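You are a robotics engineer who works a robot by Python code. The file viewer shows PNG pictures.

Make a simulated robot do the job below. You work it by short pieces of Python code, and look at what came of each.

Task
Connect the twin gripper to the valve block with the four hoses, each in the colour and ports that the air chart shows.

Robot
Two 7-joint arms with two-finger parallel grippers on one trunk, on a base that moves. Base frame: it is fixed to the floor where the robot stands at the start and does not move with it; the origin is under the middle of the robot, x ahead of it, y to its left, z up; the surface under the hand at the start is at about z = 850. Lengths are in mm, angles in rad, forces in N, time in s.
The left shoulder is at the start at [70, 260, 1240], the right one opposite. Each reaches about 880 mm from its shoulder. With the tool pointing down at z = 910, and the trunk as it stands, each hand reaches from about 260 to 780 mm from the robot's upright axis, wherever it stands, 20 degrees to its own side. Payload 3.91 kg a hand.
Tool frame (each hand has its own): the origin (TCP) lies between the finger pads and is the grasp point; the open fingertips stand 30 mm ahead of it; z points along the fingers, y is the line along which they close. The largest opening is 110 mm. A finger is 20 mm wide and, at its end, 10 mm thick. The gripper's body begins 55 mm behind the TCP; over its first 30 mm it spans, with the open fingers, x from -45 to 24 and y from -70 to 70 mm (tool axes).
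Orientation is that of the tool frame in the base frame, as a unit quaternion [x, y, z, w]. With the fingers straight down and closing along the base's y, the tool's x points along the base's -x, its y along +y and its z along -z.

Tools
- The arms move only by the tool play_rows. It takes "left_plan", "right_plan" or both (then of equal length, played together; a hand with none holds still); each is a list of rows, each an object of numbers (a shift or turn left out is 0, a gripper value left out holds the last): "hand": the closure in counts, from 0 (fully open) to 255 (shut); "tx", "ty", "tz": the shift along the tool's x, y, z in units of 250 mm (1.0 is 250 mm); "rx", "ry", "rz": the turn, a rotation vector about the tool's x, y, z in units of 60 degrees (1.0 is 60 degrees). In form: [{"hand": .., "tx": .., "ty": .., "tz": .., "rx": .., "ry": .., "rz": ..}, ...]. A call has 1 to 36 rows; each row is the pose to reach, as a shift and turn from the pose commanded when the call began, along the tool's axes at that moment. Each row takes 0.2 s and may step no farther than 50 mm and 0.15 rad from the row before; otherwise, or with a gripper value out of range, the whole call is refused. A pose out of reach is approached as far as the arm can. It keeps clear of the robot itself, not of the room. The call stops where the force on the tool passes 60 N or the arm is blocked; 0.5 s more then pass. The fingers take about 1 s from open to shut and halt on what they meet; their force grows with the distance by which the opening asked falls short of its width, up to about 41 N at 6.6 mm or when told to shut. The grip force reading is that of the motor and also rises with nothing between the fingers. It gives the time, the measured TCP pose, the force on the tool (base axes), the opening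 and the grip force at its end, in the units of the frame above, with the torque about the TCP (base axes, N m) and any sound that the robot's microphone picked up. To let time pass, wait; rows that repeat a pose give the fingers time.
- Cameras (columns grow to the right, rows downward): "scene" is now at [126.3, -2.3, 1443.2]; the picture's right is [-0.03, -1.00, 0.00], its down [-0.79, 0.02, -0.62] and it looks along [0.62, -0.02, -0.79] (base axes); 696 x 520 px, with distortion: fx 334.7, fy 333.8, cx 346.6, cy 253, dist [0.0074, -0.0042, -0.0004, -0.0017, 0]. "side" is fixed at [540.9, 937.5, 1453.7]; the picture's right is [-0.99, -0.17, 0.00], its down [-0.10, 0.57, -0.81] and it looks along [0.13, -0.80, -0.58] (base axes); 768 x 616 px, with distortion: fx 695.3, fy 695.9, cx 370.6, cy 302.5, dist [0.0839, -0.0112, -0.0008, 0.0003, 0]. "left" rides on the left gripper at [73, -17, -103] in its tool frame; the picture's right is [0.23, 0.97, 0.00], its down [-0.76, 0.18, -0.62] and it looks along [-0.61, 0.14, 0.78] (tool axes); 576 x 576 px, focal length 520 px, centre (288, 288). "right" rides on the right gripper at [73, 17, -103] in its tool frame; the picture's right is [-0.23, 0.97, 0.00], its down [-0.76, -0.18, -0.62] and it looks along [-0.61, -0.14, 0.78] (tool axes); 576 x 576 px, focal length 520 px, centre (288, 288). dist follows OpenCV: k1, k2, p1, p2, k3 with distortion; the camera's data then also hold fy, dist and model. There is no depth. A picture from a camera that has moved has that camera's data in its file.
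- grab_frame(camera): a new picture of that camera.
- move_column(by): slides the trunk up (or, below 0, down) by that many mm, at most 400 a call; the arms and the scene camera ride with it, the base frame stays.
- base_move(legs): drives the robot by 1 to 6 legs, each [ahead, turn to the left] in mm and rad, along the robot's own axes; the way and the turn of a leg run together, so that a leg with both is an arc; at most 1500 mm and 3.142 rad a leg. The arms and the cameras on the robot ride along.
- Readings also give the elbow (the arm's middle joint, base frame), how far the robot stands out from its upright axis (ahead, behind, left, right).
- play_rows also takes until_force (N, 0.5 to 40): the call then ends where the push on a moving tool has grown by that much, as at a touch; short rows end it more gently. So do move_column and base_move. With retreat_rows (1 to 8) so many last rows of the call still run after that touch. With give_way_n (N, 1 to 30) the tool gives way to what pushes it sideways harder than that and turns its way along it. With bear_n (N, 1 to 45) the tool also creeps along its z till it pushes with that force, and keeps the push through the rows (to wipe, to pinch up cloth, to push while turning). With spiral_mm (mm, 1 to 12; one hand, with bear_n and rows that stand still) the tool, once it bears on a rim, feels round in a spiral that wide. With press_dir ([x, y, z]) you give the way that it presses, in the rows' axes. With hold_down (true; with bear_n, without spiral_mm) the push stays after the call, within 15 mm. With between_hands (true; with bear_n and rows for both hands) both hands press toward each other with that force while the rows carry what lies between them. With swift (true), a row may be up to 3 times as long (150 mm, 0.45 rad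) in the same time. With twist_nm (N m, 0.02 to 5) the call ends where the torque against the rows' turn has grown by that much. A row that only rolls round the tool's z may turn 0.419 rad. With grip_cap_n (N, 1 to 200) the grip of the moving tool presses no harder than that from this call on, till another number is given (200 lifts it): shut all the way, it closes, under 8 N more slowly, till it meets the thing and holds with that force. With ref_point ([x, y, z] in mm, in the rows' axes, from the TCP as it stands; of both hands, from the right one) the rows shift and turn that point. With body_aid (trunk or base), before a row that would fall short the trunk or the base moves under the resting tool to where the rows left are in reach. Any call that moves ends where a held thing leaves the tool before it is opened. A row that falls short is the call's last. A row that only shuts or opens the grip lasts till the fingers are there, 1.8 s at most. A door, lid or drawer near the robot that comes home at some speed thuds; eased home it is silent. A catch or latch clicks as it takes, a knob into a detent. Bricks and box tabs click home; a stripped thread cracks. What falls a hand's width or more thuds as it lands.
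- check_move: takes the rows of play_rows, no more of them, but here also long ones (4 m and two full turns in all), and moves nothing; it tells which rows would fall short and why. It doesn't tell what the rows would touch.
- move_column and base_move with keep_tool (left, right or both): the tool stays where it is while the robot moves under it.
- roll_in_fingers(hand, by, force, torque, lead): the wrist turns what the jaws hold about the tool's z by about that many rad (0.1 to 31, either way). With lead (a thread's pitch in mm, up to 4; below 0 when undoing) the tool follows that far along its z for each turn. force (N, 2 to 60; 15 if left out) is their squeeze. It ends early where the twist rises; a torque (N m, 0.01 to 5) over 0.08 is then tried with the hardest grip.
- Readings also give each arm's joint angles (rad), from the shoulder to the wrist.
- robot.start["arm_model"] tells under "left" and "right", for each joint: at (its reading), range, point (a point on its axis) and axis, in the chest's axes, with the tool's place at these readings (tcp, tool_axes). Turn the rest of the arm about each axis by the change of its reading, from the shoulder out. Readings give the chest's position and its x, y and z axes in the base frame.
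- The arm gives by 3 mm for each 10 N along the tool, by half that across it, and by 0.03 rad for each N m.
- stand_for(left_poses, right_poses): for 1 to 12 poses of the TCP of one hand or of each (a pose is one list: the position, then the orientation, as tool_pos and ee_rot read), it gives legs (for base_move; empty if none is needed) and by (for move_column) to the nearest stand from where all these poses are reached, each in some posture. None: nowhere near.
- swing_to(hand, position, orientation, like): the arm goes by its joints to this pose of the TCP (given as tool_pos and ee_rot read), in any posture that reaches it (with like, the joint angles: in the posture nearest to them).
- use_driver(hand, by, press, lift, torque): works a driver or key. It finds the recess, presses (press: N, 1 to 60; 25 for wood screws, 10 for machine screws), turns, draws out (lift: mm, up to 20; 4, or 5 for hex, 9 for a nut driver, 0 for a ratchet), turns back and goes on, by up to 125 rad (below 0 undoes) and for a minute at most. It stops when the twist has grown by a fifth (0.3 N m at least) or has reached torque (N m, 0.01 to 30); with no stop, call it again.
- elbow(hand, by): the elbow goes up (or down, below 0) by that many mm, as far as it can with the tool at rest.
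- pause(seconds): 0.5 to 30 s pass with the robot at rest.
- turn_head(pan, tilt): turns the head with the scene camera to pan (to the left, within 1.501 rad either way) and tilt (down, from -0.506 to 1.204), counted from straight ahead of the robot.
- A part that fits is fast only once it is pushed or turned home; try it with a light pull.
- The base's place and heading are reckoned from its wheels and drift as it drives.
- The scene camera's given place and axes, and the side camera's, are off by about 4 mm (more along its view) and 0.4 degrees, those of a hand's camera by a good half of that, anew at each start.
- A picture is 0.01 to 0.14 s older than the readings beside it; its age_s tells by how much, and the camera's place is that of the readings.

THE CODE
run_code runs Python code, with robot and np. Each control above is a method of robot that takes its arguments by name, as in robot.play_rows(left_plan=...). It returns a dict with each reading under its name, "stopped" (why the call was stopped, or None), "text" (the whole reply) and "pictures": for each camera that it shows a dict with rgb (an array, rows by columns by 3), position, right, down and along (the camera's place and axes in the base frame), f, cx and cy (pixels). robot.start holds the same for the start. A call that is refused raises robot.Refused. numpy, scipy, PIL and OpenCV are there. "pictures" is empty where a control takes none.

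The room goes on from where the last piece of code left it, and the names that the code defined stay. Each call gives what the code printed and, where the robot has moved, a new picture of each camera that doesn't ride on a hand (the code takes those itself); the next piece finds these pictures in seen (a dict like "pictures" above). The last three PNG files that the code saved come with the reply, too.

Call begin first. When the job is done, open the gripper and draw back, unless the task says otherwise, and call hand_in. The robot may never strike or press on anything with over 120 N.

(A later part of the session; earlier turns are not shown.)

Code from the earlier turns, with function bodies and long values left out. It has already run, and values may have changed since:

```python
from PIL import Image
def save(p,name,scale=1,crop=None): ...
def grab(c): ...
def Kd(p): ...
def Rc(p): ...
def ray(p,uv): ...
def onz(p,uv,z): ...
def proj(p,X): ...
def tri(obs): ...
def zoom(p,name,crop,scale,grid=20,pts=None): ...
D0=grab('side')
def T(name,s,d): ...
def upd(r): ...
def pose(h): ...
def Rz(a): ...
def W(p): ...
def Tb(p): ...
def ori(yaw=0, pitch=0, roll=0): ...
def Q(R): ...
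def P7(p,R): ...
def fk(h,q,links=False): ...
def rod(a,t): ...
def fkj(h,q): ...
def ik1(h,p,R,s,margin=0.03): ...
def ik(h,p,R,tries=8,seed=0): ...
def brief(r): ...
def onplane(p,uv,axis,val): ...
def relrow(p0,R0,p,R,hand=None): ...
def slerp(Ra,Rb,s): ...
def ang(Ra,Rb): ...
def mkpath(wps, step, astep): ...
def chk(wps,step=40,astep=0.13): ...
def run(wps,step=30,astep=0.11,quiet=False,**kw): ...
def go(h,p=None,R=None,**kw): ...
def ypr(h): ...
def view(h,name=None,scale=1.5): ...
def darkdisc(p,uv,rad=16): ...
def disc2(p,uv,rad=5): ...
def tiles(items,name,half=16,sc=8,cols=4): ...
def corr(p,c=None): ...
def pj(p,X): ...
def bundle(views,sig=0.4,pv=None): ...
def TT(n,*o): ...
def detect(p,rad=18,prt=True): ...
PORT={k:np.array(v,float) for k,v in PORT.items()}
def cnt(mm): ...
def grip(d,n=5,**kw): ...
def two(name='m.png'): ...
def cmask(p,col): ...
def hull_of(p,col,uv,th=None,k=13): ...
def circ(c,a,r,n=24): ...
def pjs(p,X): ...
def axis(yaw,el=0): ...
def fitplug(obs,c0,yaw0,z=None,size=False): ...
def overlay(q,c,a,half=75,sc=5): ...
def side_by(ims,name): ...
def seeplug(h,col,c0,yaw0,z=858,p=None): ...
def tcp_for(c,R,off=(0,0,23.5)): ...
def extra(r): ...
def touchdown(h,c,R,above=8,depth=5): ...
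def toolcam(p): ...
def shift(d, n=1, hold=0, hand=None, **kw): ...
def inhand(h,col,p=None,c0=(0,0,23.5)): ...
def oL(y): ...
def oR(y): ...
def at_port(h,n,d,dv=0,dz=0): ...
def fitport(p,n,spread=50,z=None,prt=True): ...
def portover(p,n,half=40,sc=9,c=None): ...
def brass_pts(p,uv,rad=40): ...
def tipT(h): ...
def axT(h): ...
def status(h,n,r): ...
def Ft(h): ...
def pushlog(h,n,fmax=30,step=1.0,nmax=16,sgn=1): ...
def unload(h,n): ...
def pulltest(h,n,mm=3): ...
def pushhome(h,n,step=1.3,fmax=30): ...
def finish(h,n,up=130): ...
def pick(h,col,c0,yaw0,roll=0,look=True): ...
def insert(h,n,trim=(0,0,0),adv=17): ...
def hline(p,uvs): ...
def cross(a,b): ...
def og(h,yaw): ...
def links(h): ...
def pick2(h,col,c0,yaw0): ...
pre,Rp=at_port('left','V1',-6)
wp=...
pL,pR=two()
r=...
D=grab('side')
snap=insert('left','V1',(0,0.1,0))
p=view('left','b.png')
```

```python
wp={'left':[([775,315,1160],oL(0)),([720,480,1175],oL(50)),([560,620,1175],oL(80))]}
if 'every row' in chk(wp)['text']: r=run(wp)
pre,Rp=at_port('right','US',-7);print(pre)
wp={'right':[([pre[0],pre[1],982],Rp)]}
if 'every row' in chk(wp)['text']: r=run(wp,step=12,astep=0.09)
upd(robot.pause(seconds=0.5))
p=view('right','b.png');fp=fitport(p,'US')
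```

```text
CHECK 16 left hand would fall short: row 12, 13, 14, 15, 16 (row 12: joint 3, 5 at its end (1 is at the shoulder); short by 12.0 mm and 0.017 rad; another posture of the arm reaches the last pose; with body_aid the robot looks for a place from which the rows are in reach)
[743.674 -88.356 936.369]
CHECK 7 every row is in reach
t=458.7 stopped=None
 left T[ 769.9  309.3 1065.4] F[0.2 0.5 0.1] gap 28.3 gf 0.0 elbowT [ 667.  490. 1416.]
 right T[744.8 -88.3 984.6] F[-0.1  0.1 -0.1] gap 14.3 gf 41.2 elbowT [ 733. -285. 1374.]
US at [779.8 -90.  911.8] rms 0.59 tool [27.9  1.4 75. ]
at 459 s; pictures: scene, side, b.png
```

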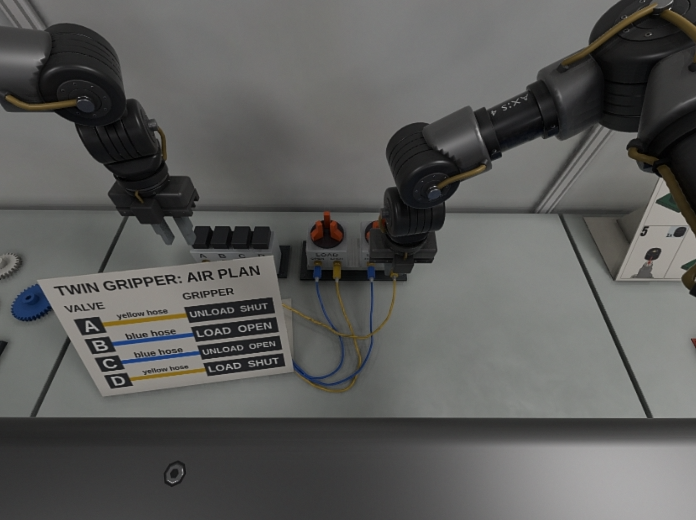

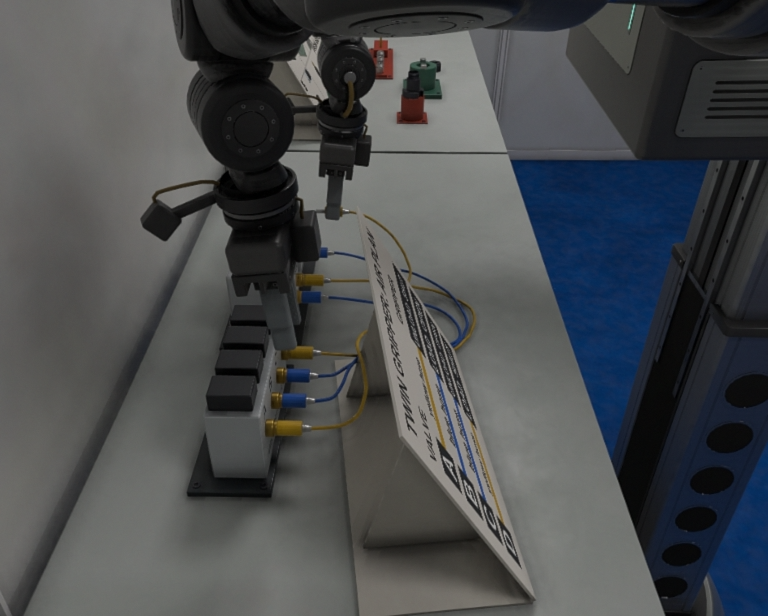

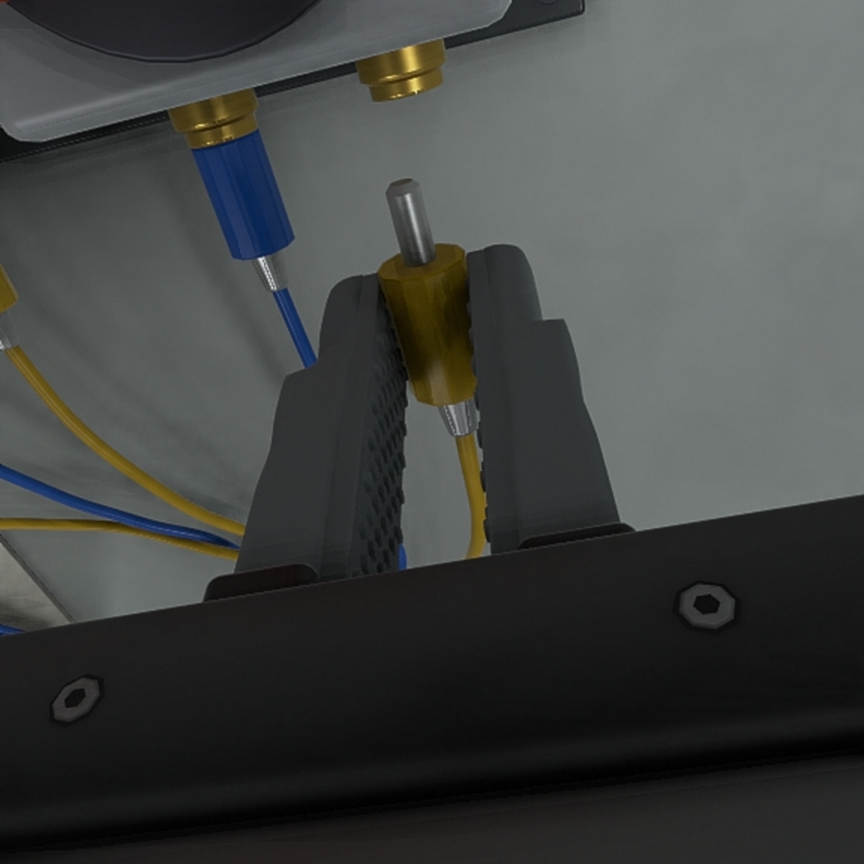

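```python
wp={'left':[([835,315,1110],oL(0))]}
if 'every row' in chk(wp)['text']: r=run(wp,quiet=True)
r=shift({'right':[-1,-1.4,-47.0]},n=10,until_force=5);status('right','US',r)
upd(robot.pause(seconds=0.5))
p=view('right','b.png');fitport(p,'US')
D=grab('side');zoom(D,'a.png',(280,200,380,280),10,grid=10)
```

```text
CHECK 2 every row is in reach
tip-port [-7.8 -0.8  0.6] F [ 0.1 -0.1 -0.5] Tq [-0.01 -0.01  0.01] gap 14.3 [-0.59  0.09]
[]
US at [780.5 -88.7 911.8] rms 0.67 tool [34.4  0.7 28.3]
at 463 s; pictures: scene, side, b.png, a.png
```

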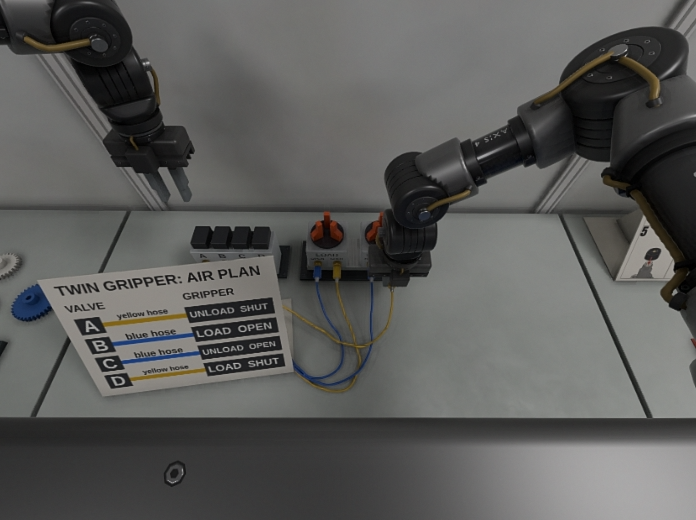

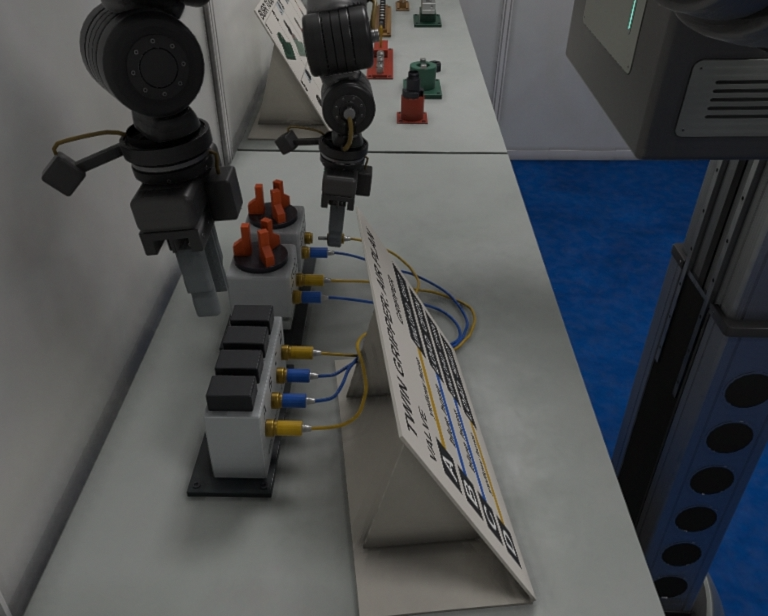

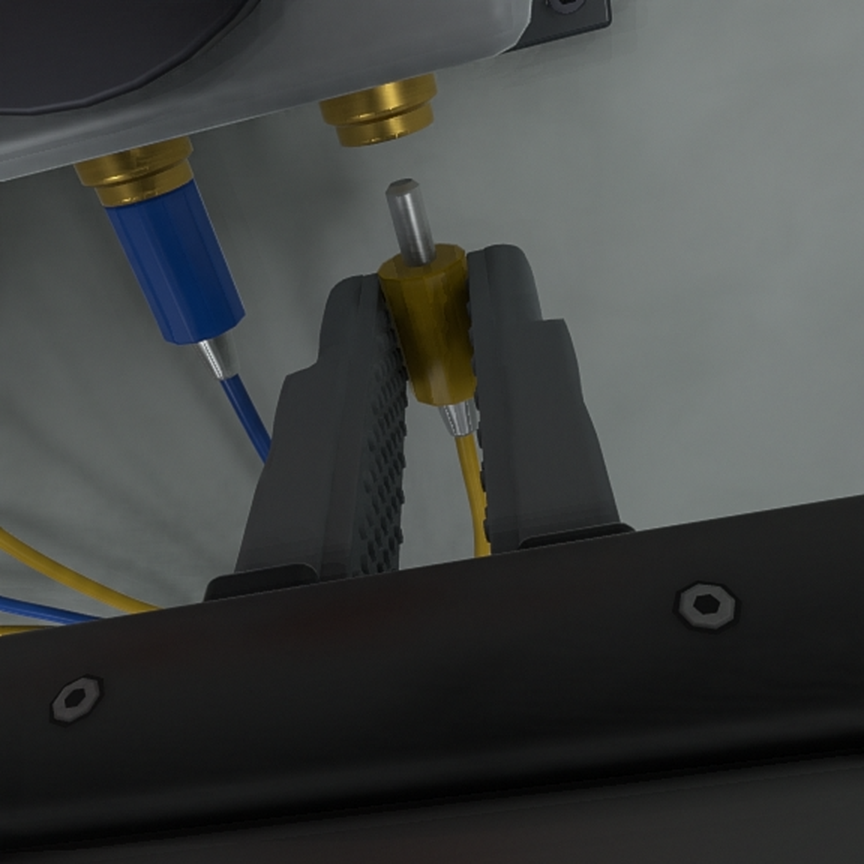

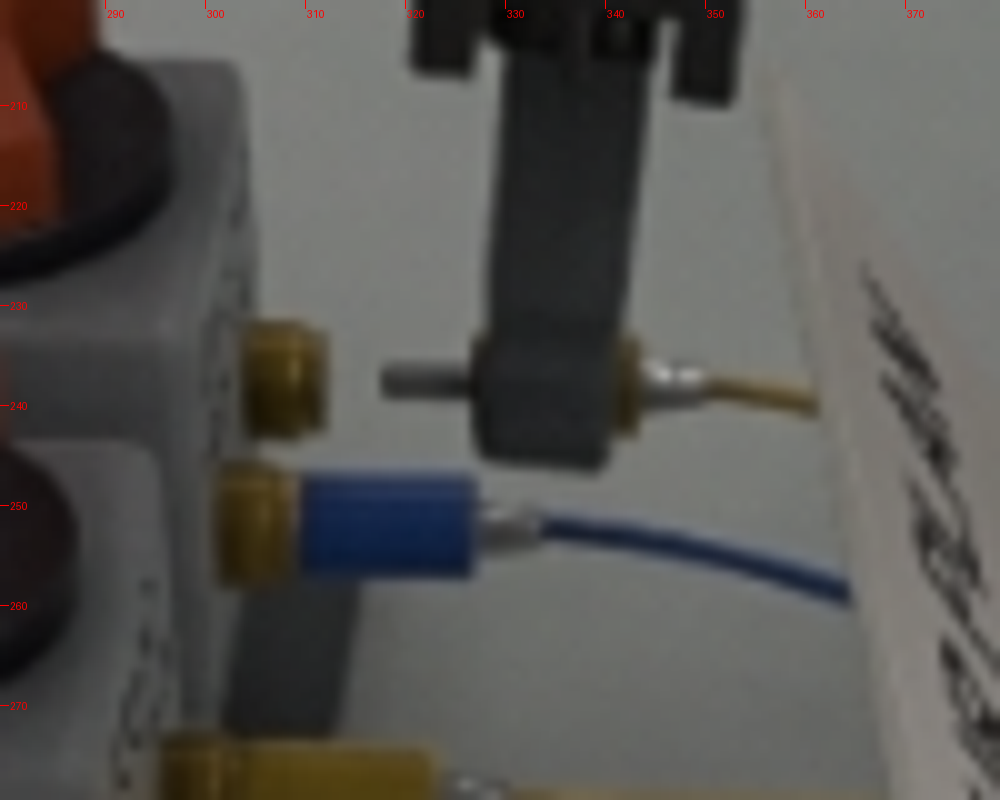

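```python
snap=insert('right','US',(0,-0.6,0));print(snap)
ok=snap and finish('right','US');p=view('right','b.png')
```

```text
tip-port [ 6.1 -0.6  1.4] F [ 0.7  0.6 -0.2] Tq [0.   0.01 0.03] gap 14.3 [-0.24  0.09]
["stopped in row 17 (right hand): the force on the tool changed by as much as was asked; the commanded pose now lies on the row's line, as far along as the tool got"]
0 [ 6.2 -0.7  1.4] [-2.   1.9 -0.3] [] 
1 [ 6.2 -0.7  1.4] [-4.3  1.7  0.5] [] 
2 [ 6.4 -0.3 -0.2] [-2.6  0.9 -0.1] [] 
3 [9.  0.1 0. ] [-3.7  1.   0.1] [] 
4 [9.3 0.2 0. ] [-5.9  1.   0.9] [] 
5 [ 9.3 -0.   1.2] [-7.5  1.6  0.1] [] 
6 [ 9.9 -0.5 -0.1] [-9.5  1.9  0.2] [] 
7 [10.5 -0.1  0. ] [-11.    1.   -0.1] [] 
8 [10.7 -0.2  0. ] [-10.9   1.    1.2] [] 
9 [14.  -0.3  0.9] [-9.6  1.  -0.3] [] 
10 [15.  -0.4  0.2] [-9.8  1.2  1.1] ['heard: snap'] 
11 [15.3 -0.3  0.1] [-9.9  1.2  0.2] [] 
12 [15.3 -0.4  0.2] [-13.2   0.9   0.2] [] 
13 [15.3 -0.4  0.1] [-15.    1.4   0.3] [] 
14 [15.4 -0.4  0.2] [-20.1  -0.2   0.9] [] 
True
unloaded [15.3 -0.4  0.2] [ 1.   1.2 -0.1]
[]
pull: moved [-0.1 -0.   0.1] F [ 8.4  1.5 -0.4]
holds True
unloaded [15.2 -0.5  0.2] [-0.3 -0.2  1. ]
t=484.1 stopped=None
 left T[ 834.7  315.3 1110.1] F[ 0.5 -0.4  0.1] gap 28.3 gf 0.0 elbowT [ 680.  456. 1444.]
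 right T[766.2 -88.8 936.4] F[-0.1  0.5  0.3] gap 28.5 gf 0.0 elbowT [ 734. -284. 1336.]
t=487.1 stopped=None
 left T[ 834.5  315.4 1110.1] F[ 0.1 -0.1 -0.1] gap 28.3 gf 0.1 elbowT [ 683.  456. 1443.]
 right T[ 760.8  -84.4 1064.2] F[-0.4 -0.4  0.1] gap 28.5 gf 0.0 elbowT [ 725. -295. 1434.]
at 487 s; pictures: scene, side, b.png
```

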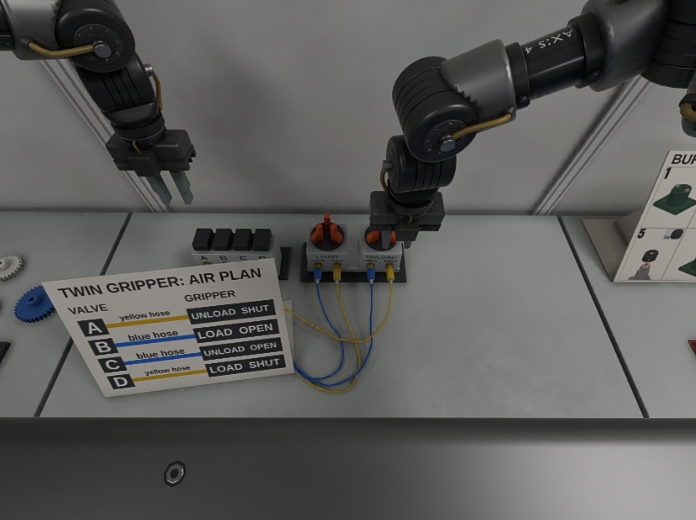

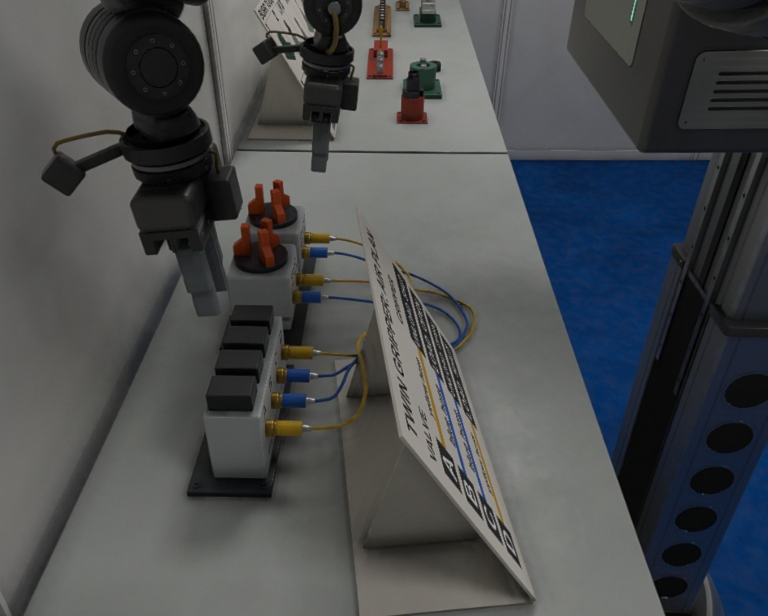

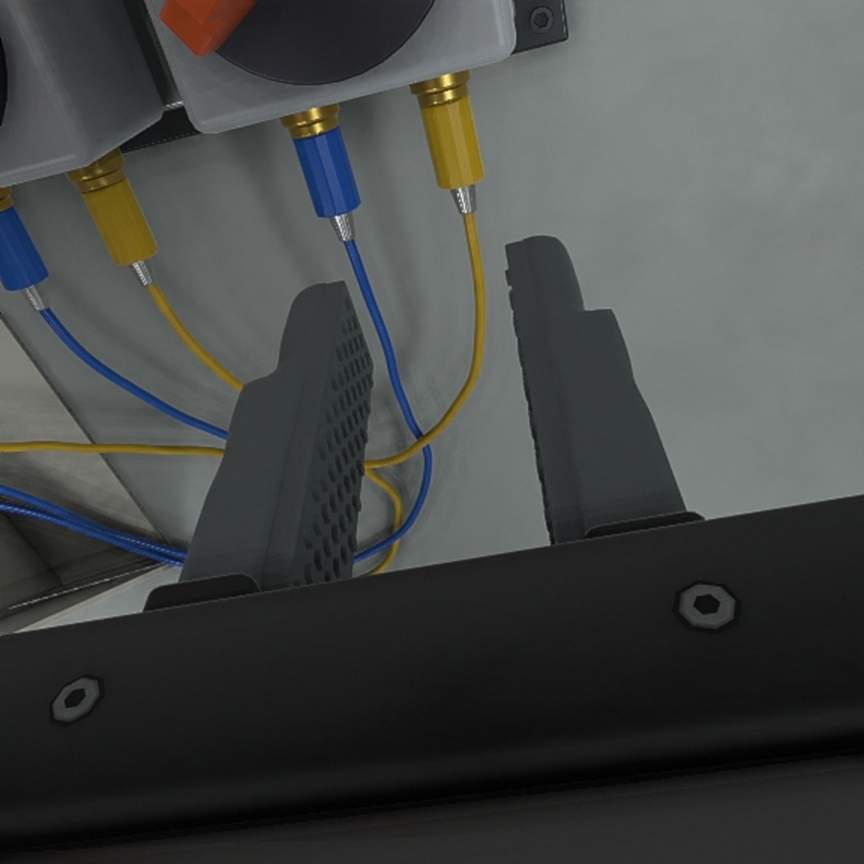

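```python
r=brief(robot.move_column(by=60))
wp={'left':[([810,315,1230],oL(0))],'right':[([760,-230,1230],oR(0))]}
if 'every row' in chk(wp)['text']: r=run(wp)
grip({'left':110,'right':110},3)
if min(pose('left')[0][2],pose('right')[0][2])>1200:
    r=brief(robot.base_move(legs=[[-240,0]]));extra(r)
r=brief(robot.pause(seconds=3));extra(r)
D=grab('side');S=grab('scene')
zoom(D,'a.png',(190,170,500,500),4,grid=0);zoom(S,'b.png',(60,130,460,340),4,grid=0)
Image.fromarray(np.dstack([np.asarray(D0['rgb']).mean(2),np.asarray(D['rgb']).mean(2),np.asarray(D['rgb']).mean(2)]).astype(np.uint8)).resize((1152,924)).save('c.png')
```

```text
t=488.5 stopped=None
 left T[ 835.2  315.6 1168. ] F[ 0.2  0.4 -0.4] gap 28.3 gf 0.0 elbowT [ 683.  454. 1503.]
 right T[ 761.3  -84.3 1124.4] F[-0.3 -0.5  0.2] gap 28.5 gf 0.2 elbowT [ 725. -291. 1494.]
CHECK 5 every row is in reach
t=490.9 stopped=None
 left T[ 809.1  313.9 1232.4] F[ 0.   0.2 -0.6] gap 28.3 gf 0.0 elbowT [ 656.  467. 1554.]
 right T[ 759.5 -231.5 1228.5] F[-0.1  0.2  0.3] gap 28.5 gf 0.1 elbowT [ 646. -441. 1564.]
t=492.5 stopped=None
 left T[ 808.8  314.  1231.9] F[-0.3 -0.3 -0.3] gap 109.9 gf 0.0 elbowT [ 656.  467. 1554.]
 right T[ 759.  -231.5 1228.1] F[-1.   0.2 -0.8] gap 110.1 gf 0.0 elbowT [ 649. -444. 1566.]
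t=494.8 stopped=None
 left T[ 571.   316.2 1233.8] F[-0.7  1.1  0.4] gap 109.9 gf 0.1 elbowT [ 425.  472. 1553.]
 right T[ 520.9 -227.3 1228.5] F[-0.5  0.6  0.6] gap 110.1 gf 0.0 elbowT [ 412. -437. 1567.]
[]
t=497.8 stopped=None
 left T[ 574.   316.3 1231. ] F[ 0.2 -0.1  0.2] gap 109.9 gf 0.1 elbowT [ 425.  472. 1553.]
 right T[ 524.3 -229.4 1228. ] F[-0.2 -0.3  0. ] gap 110.1 gf 0.0 elbowT [ 412. -437. 1567.]
[]
at 498 s; pictures: scene, side, a.png, b.png, c.png
```

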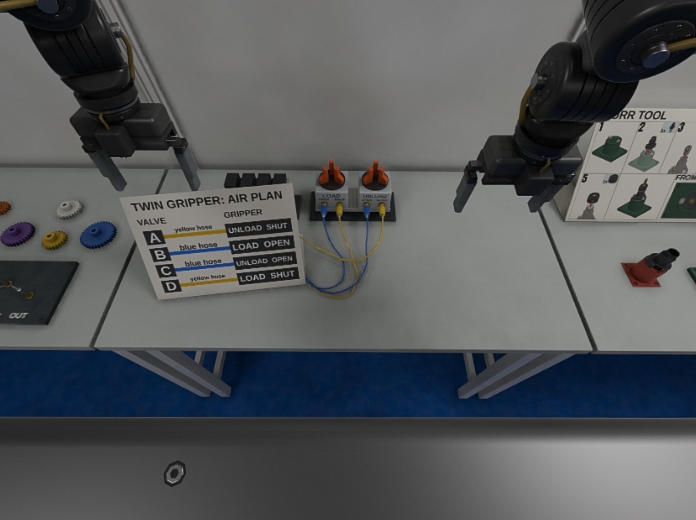

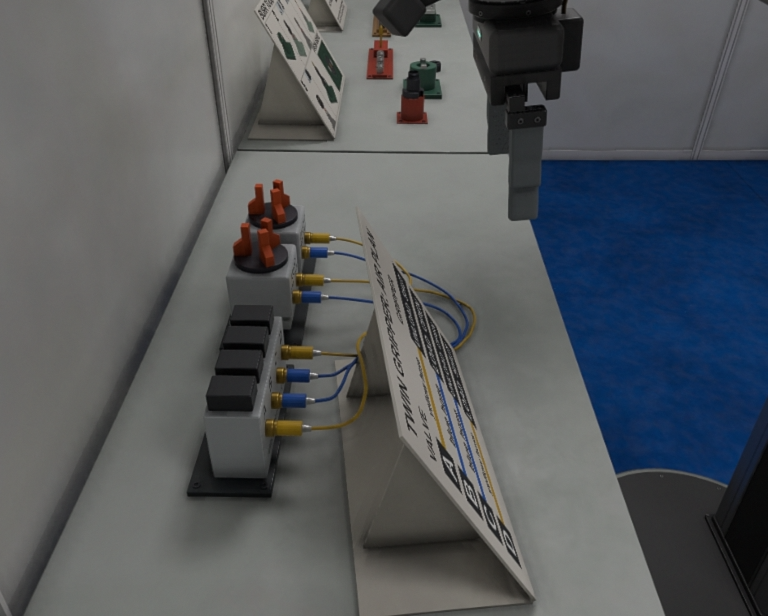

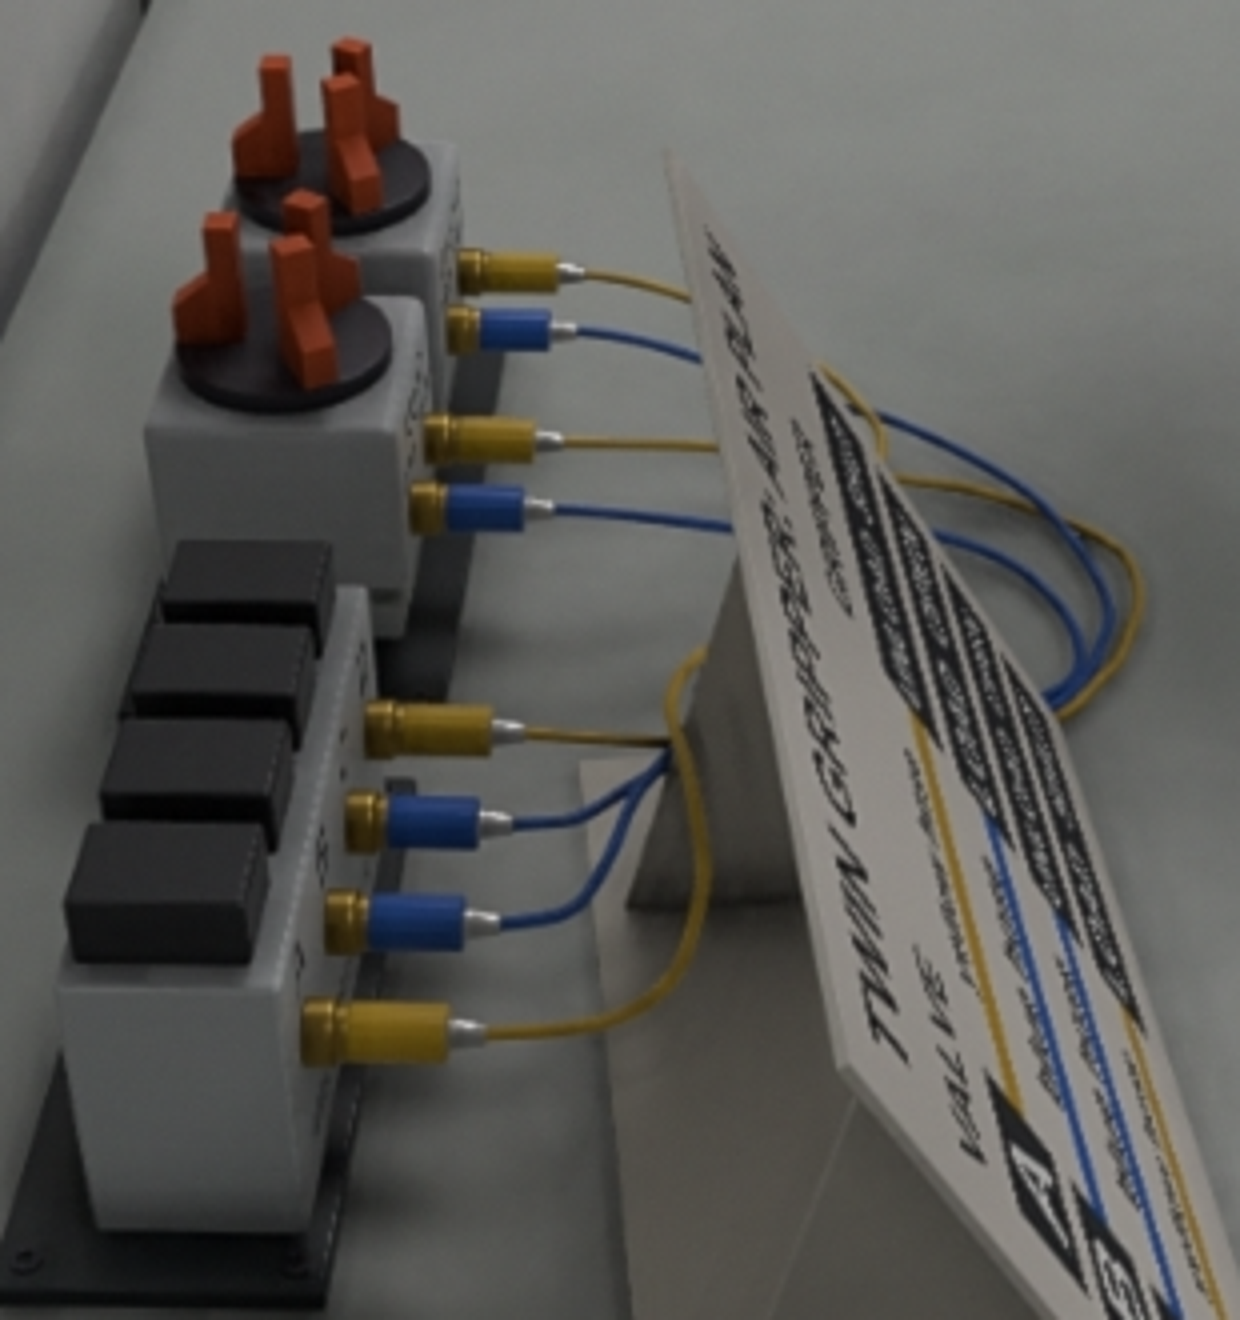

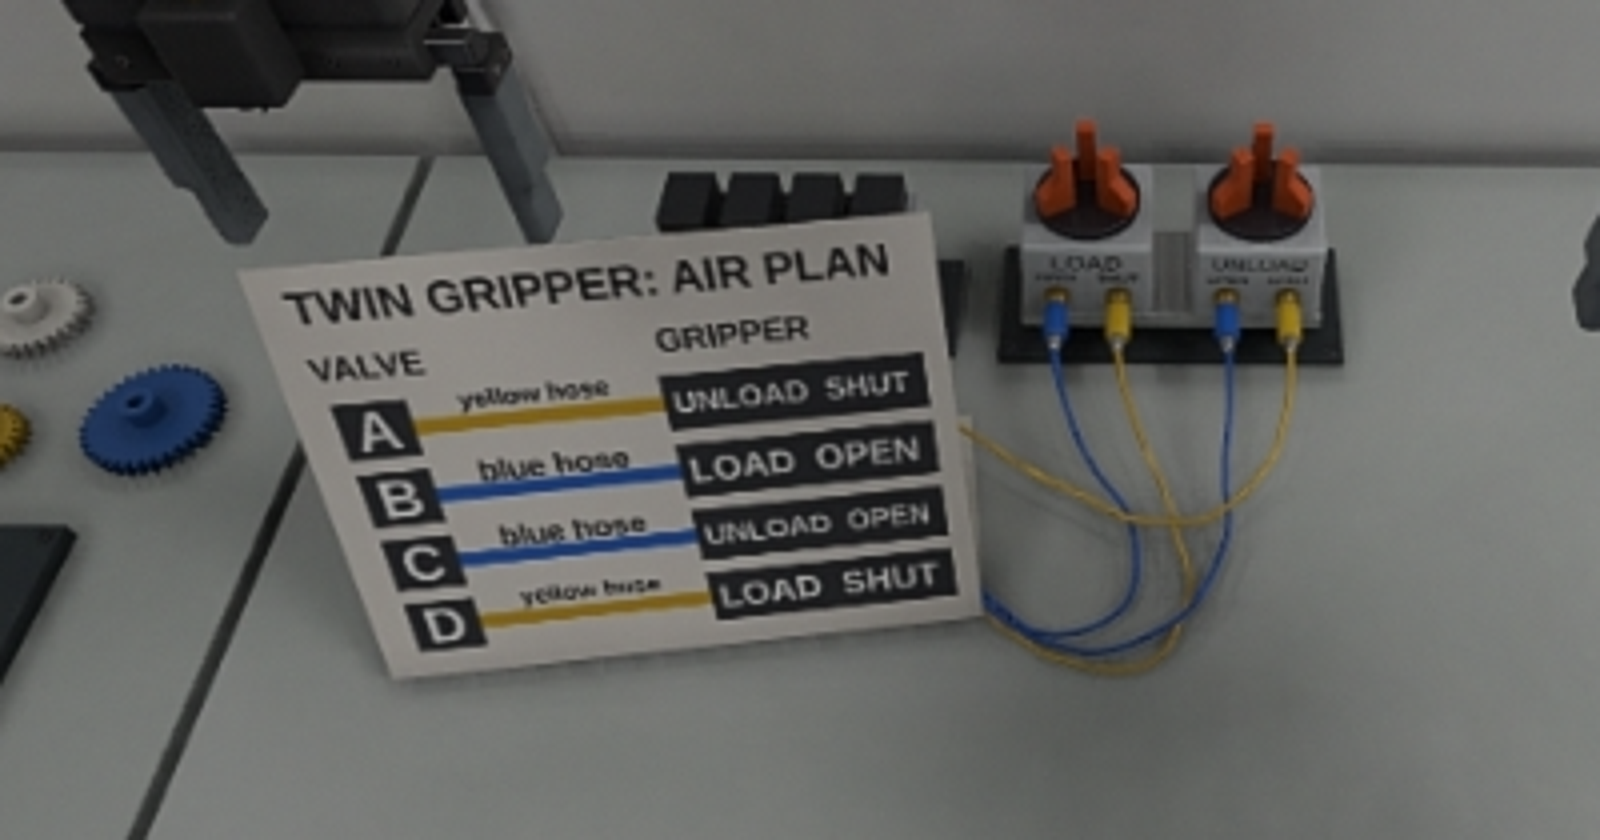

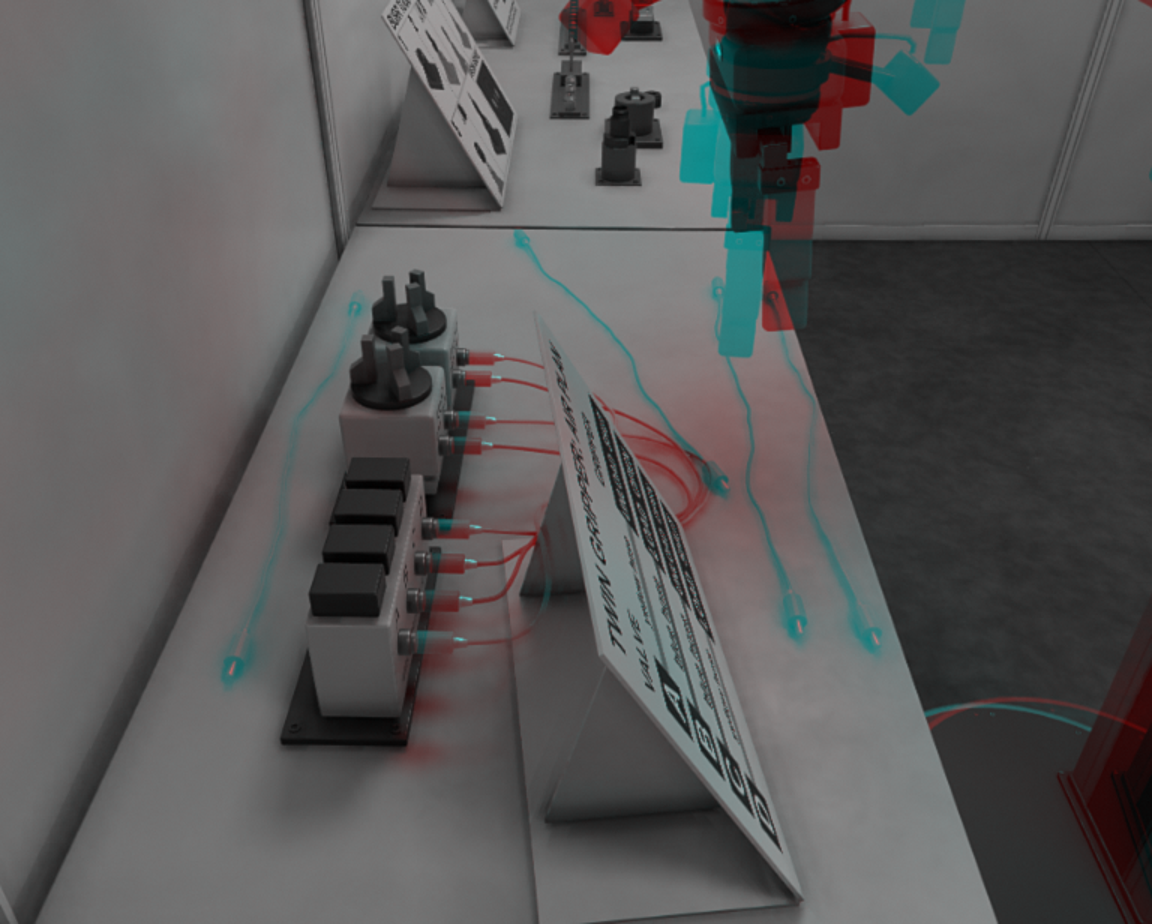

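Request:
hand_in()

```text
Handed in.
```

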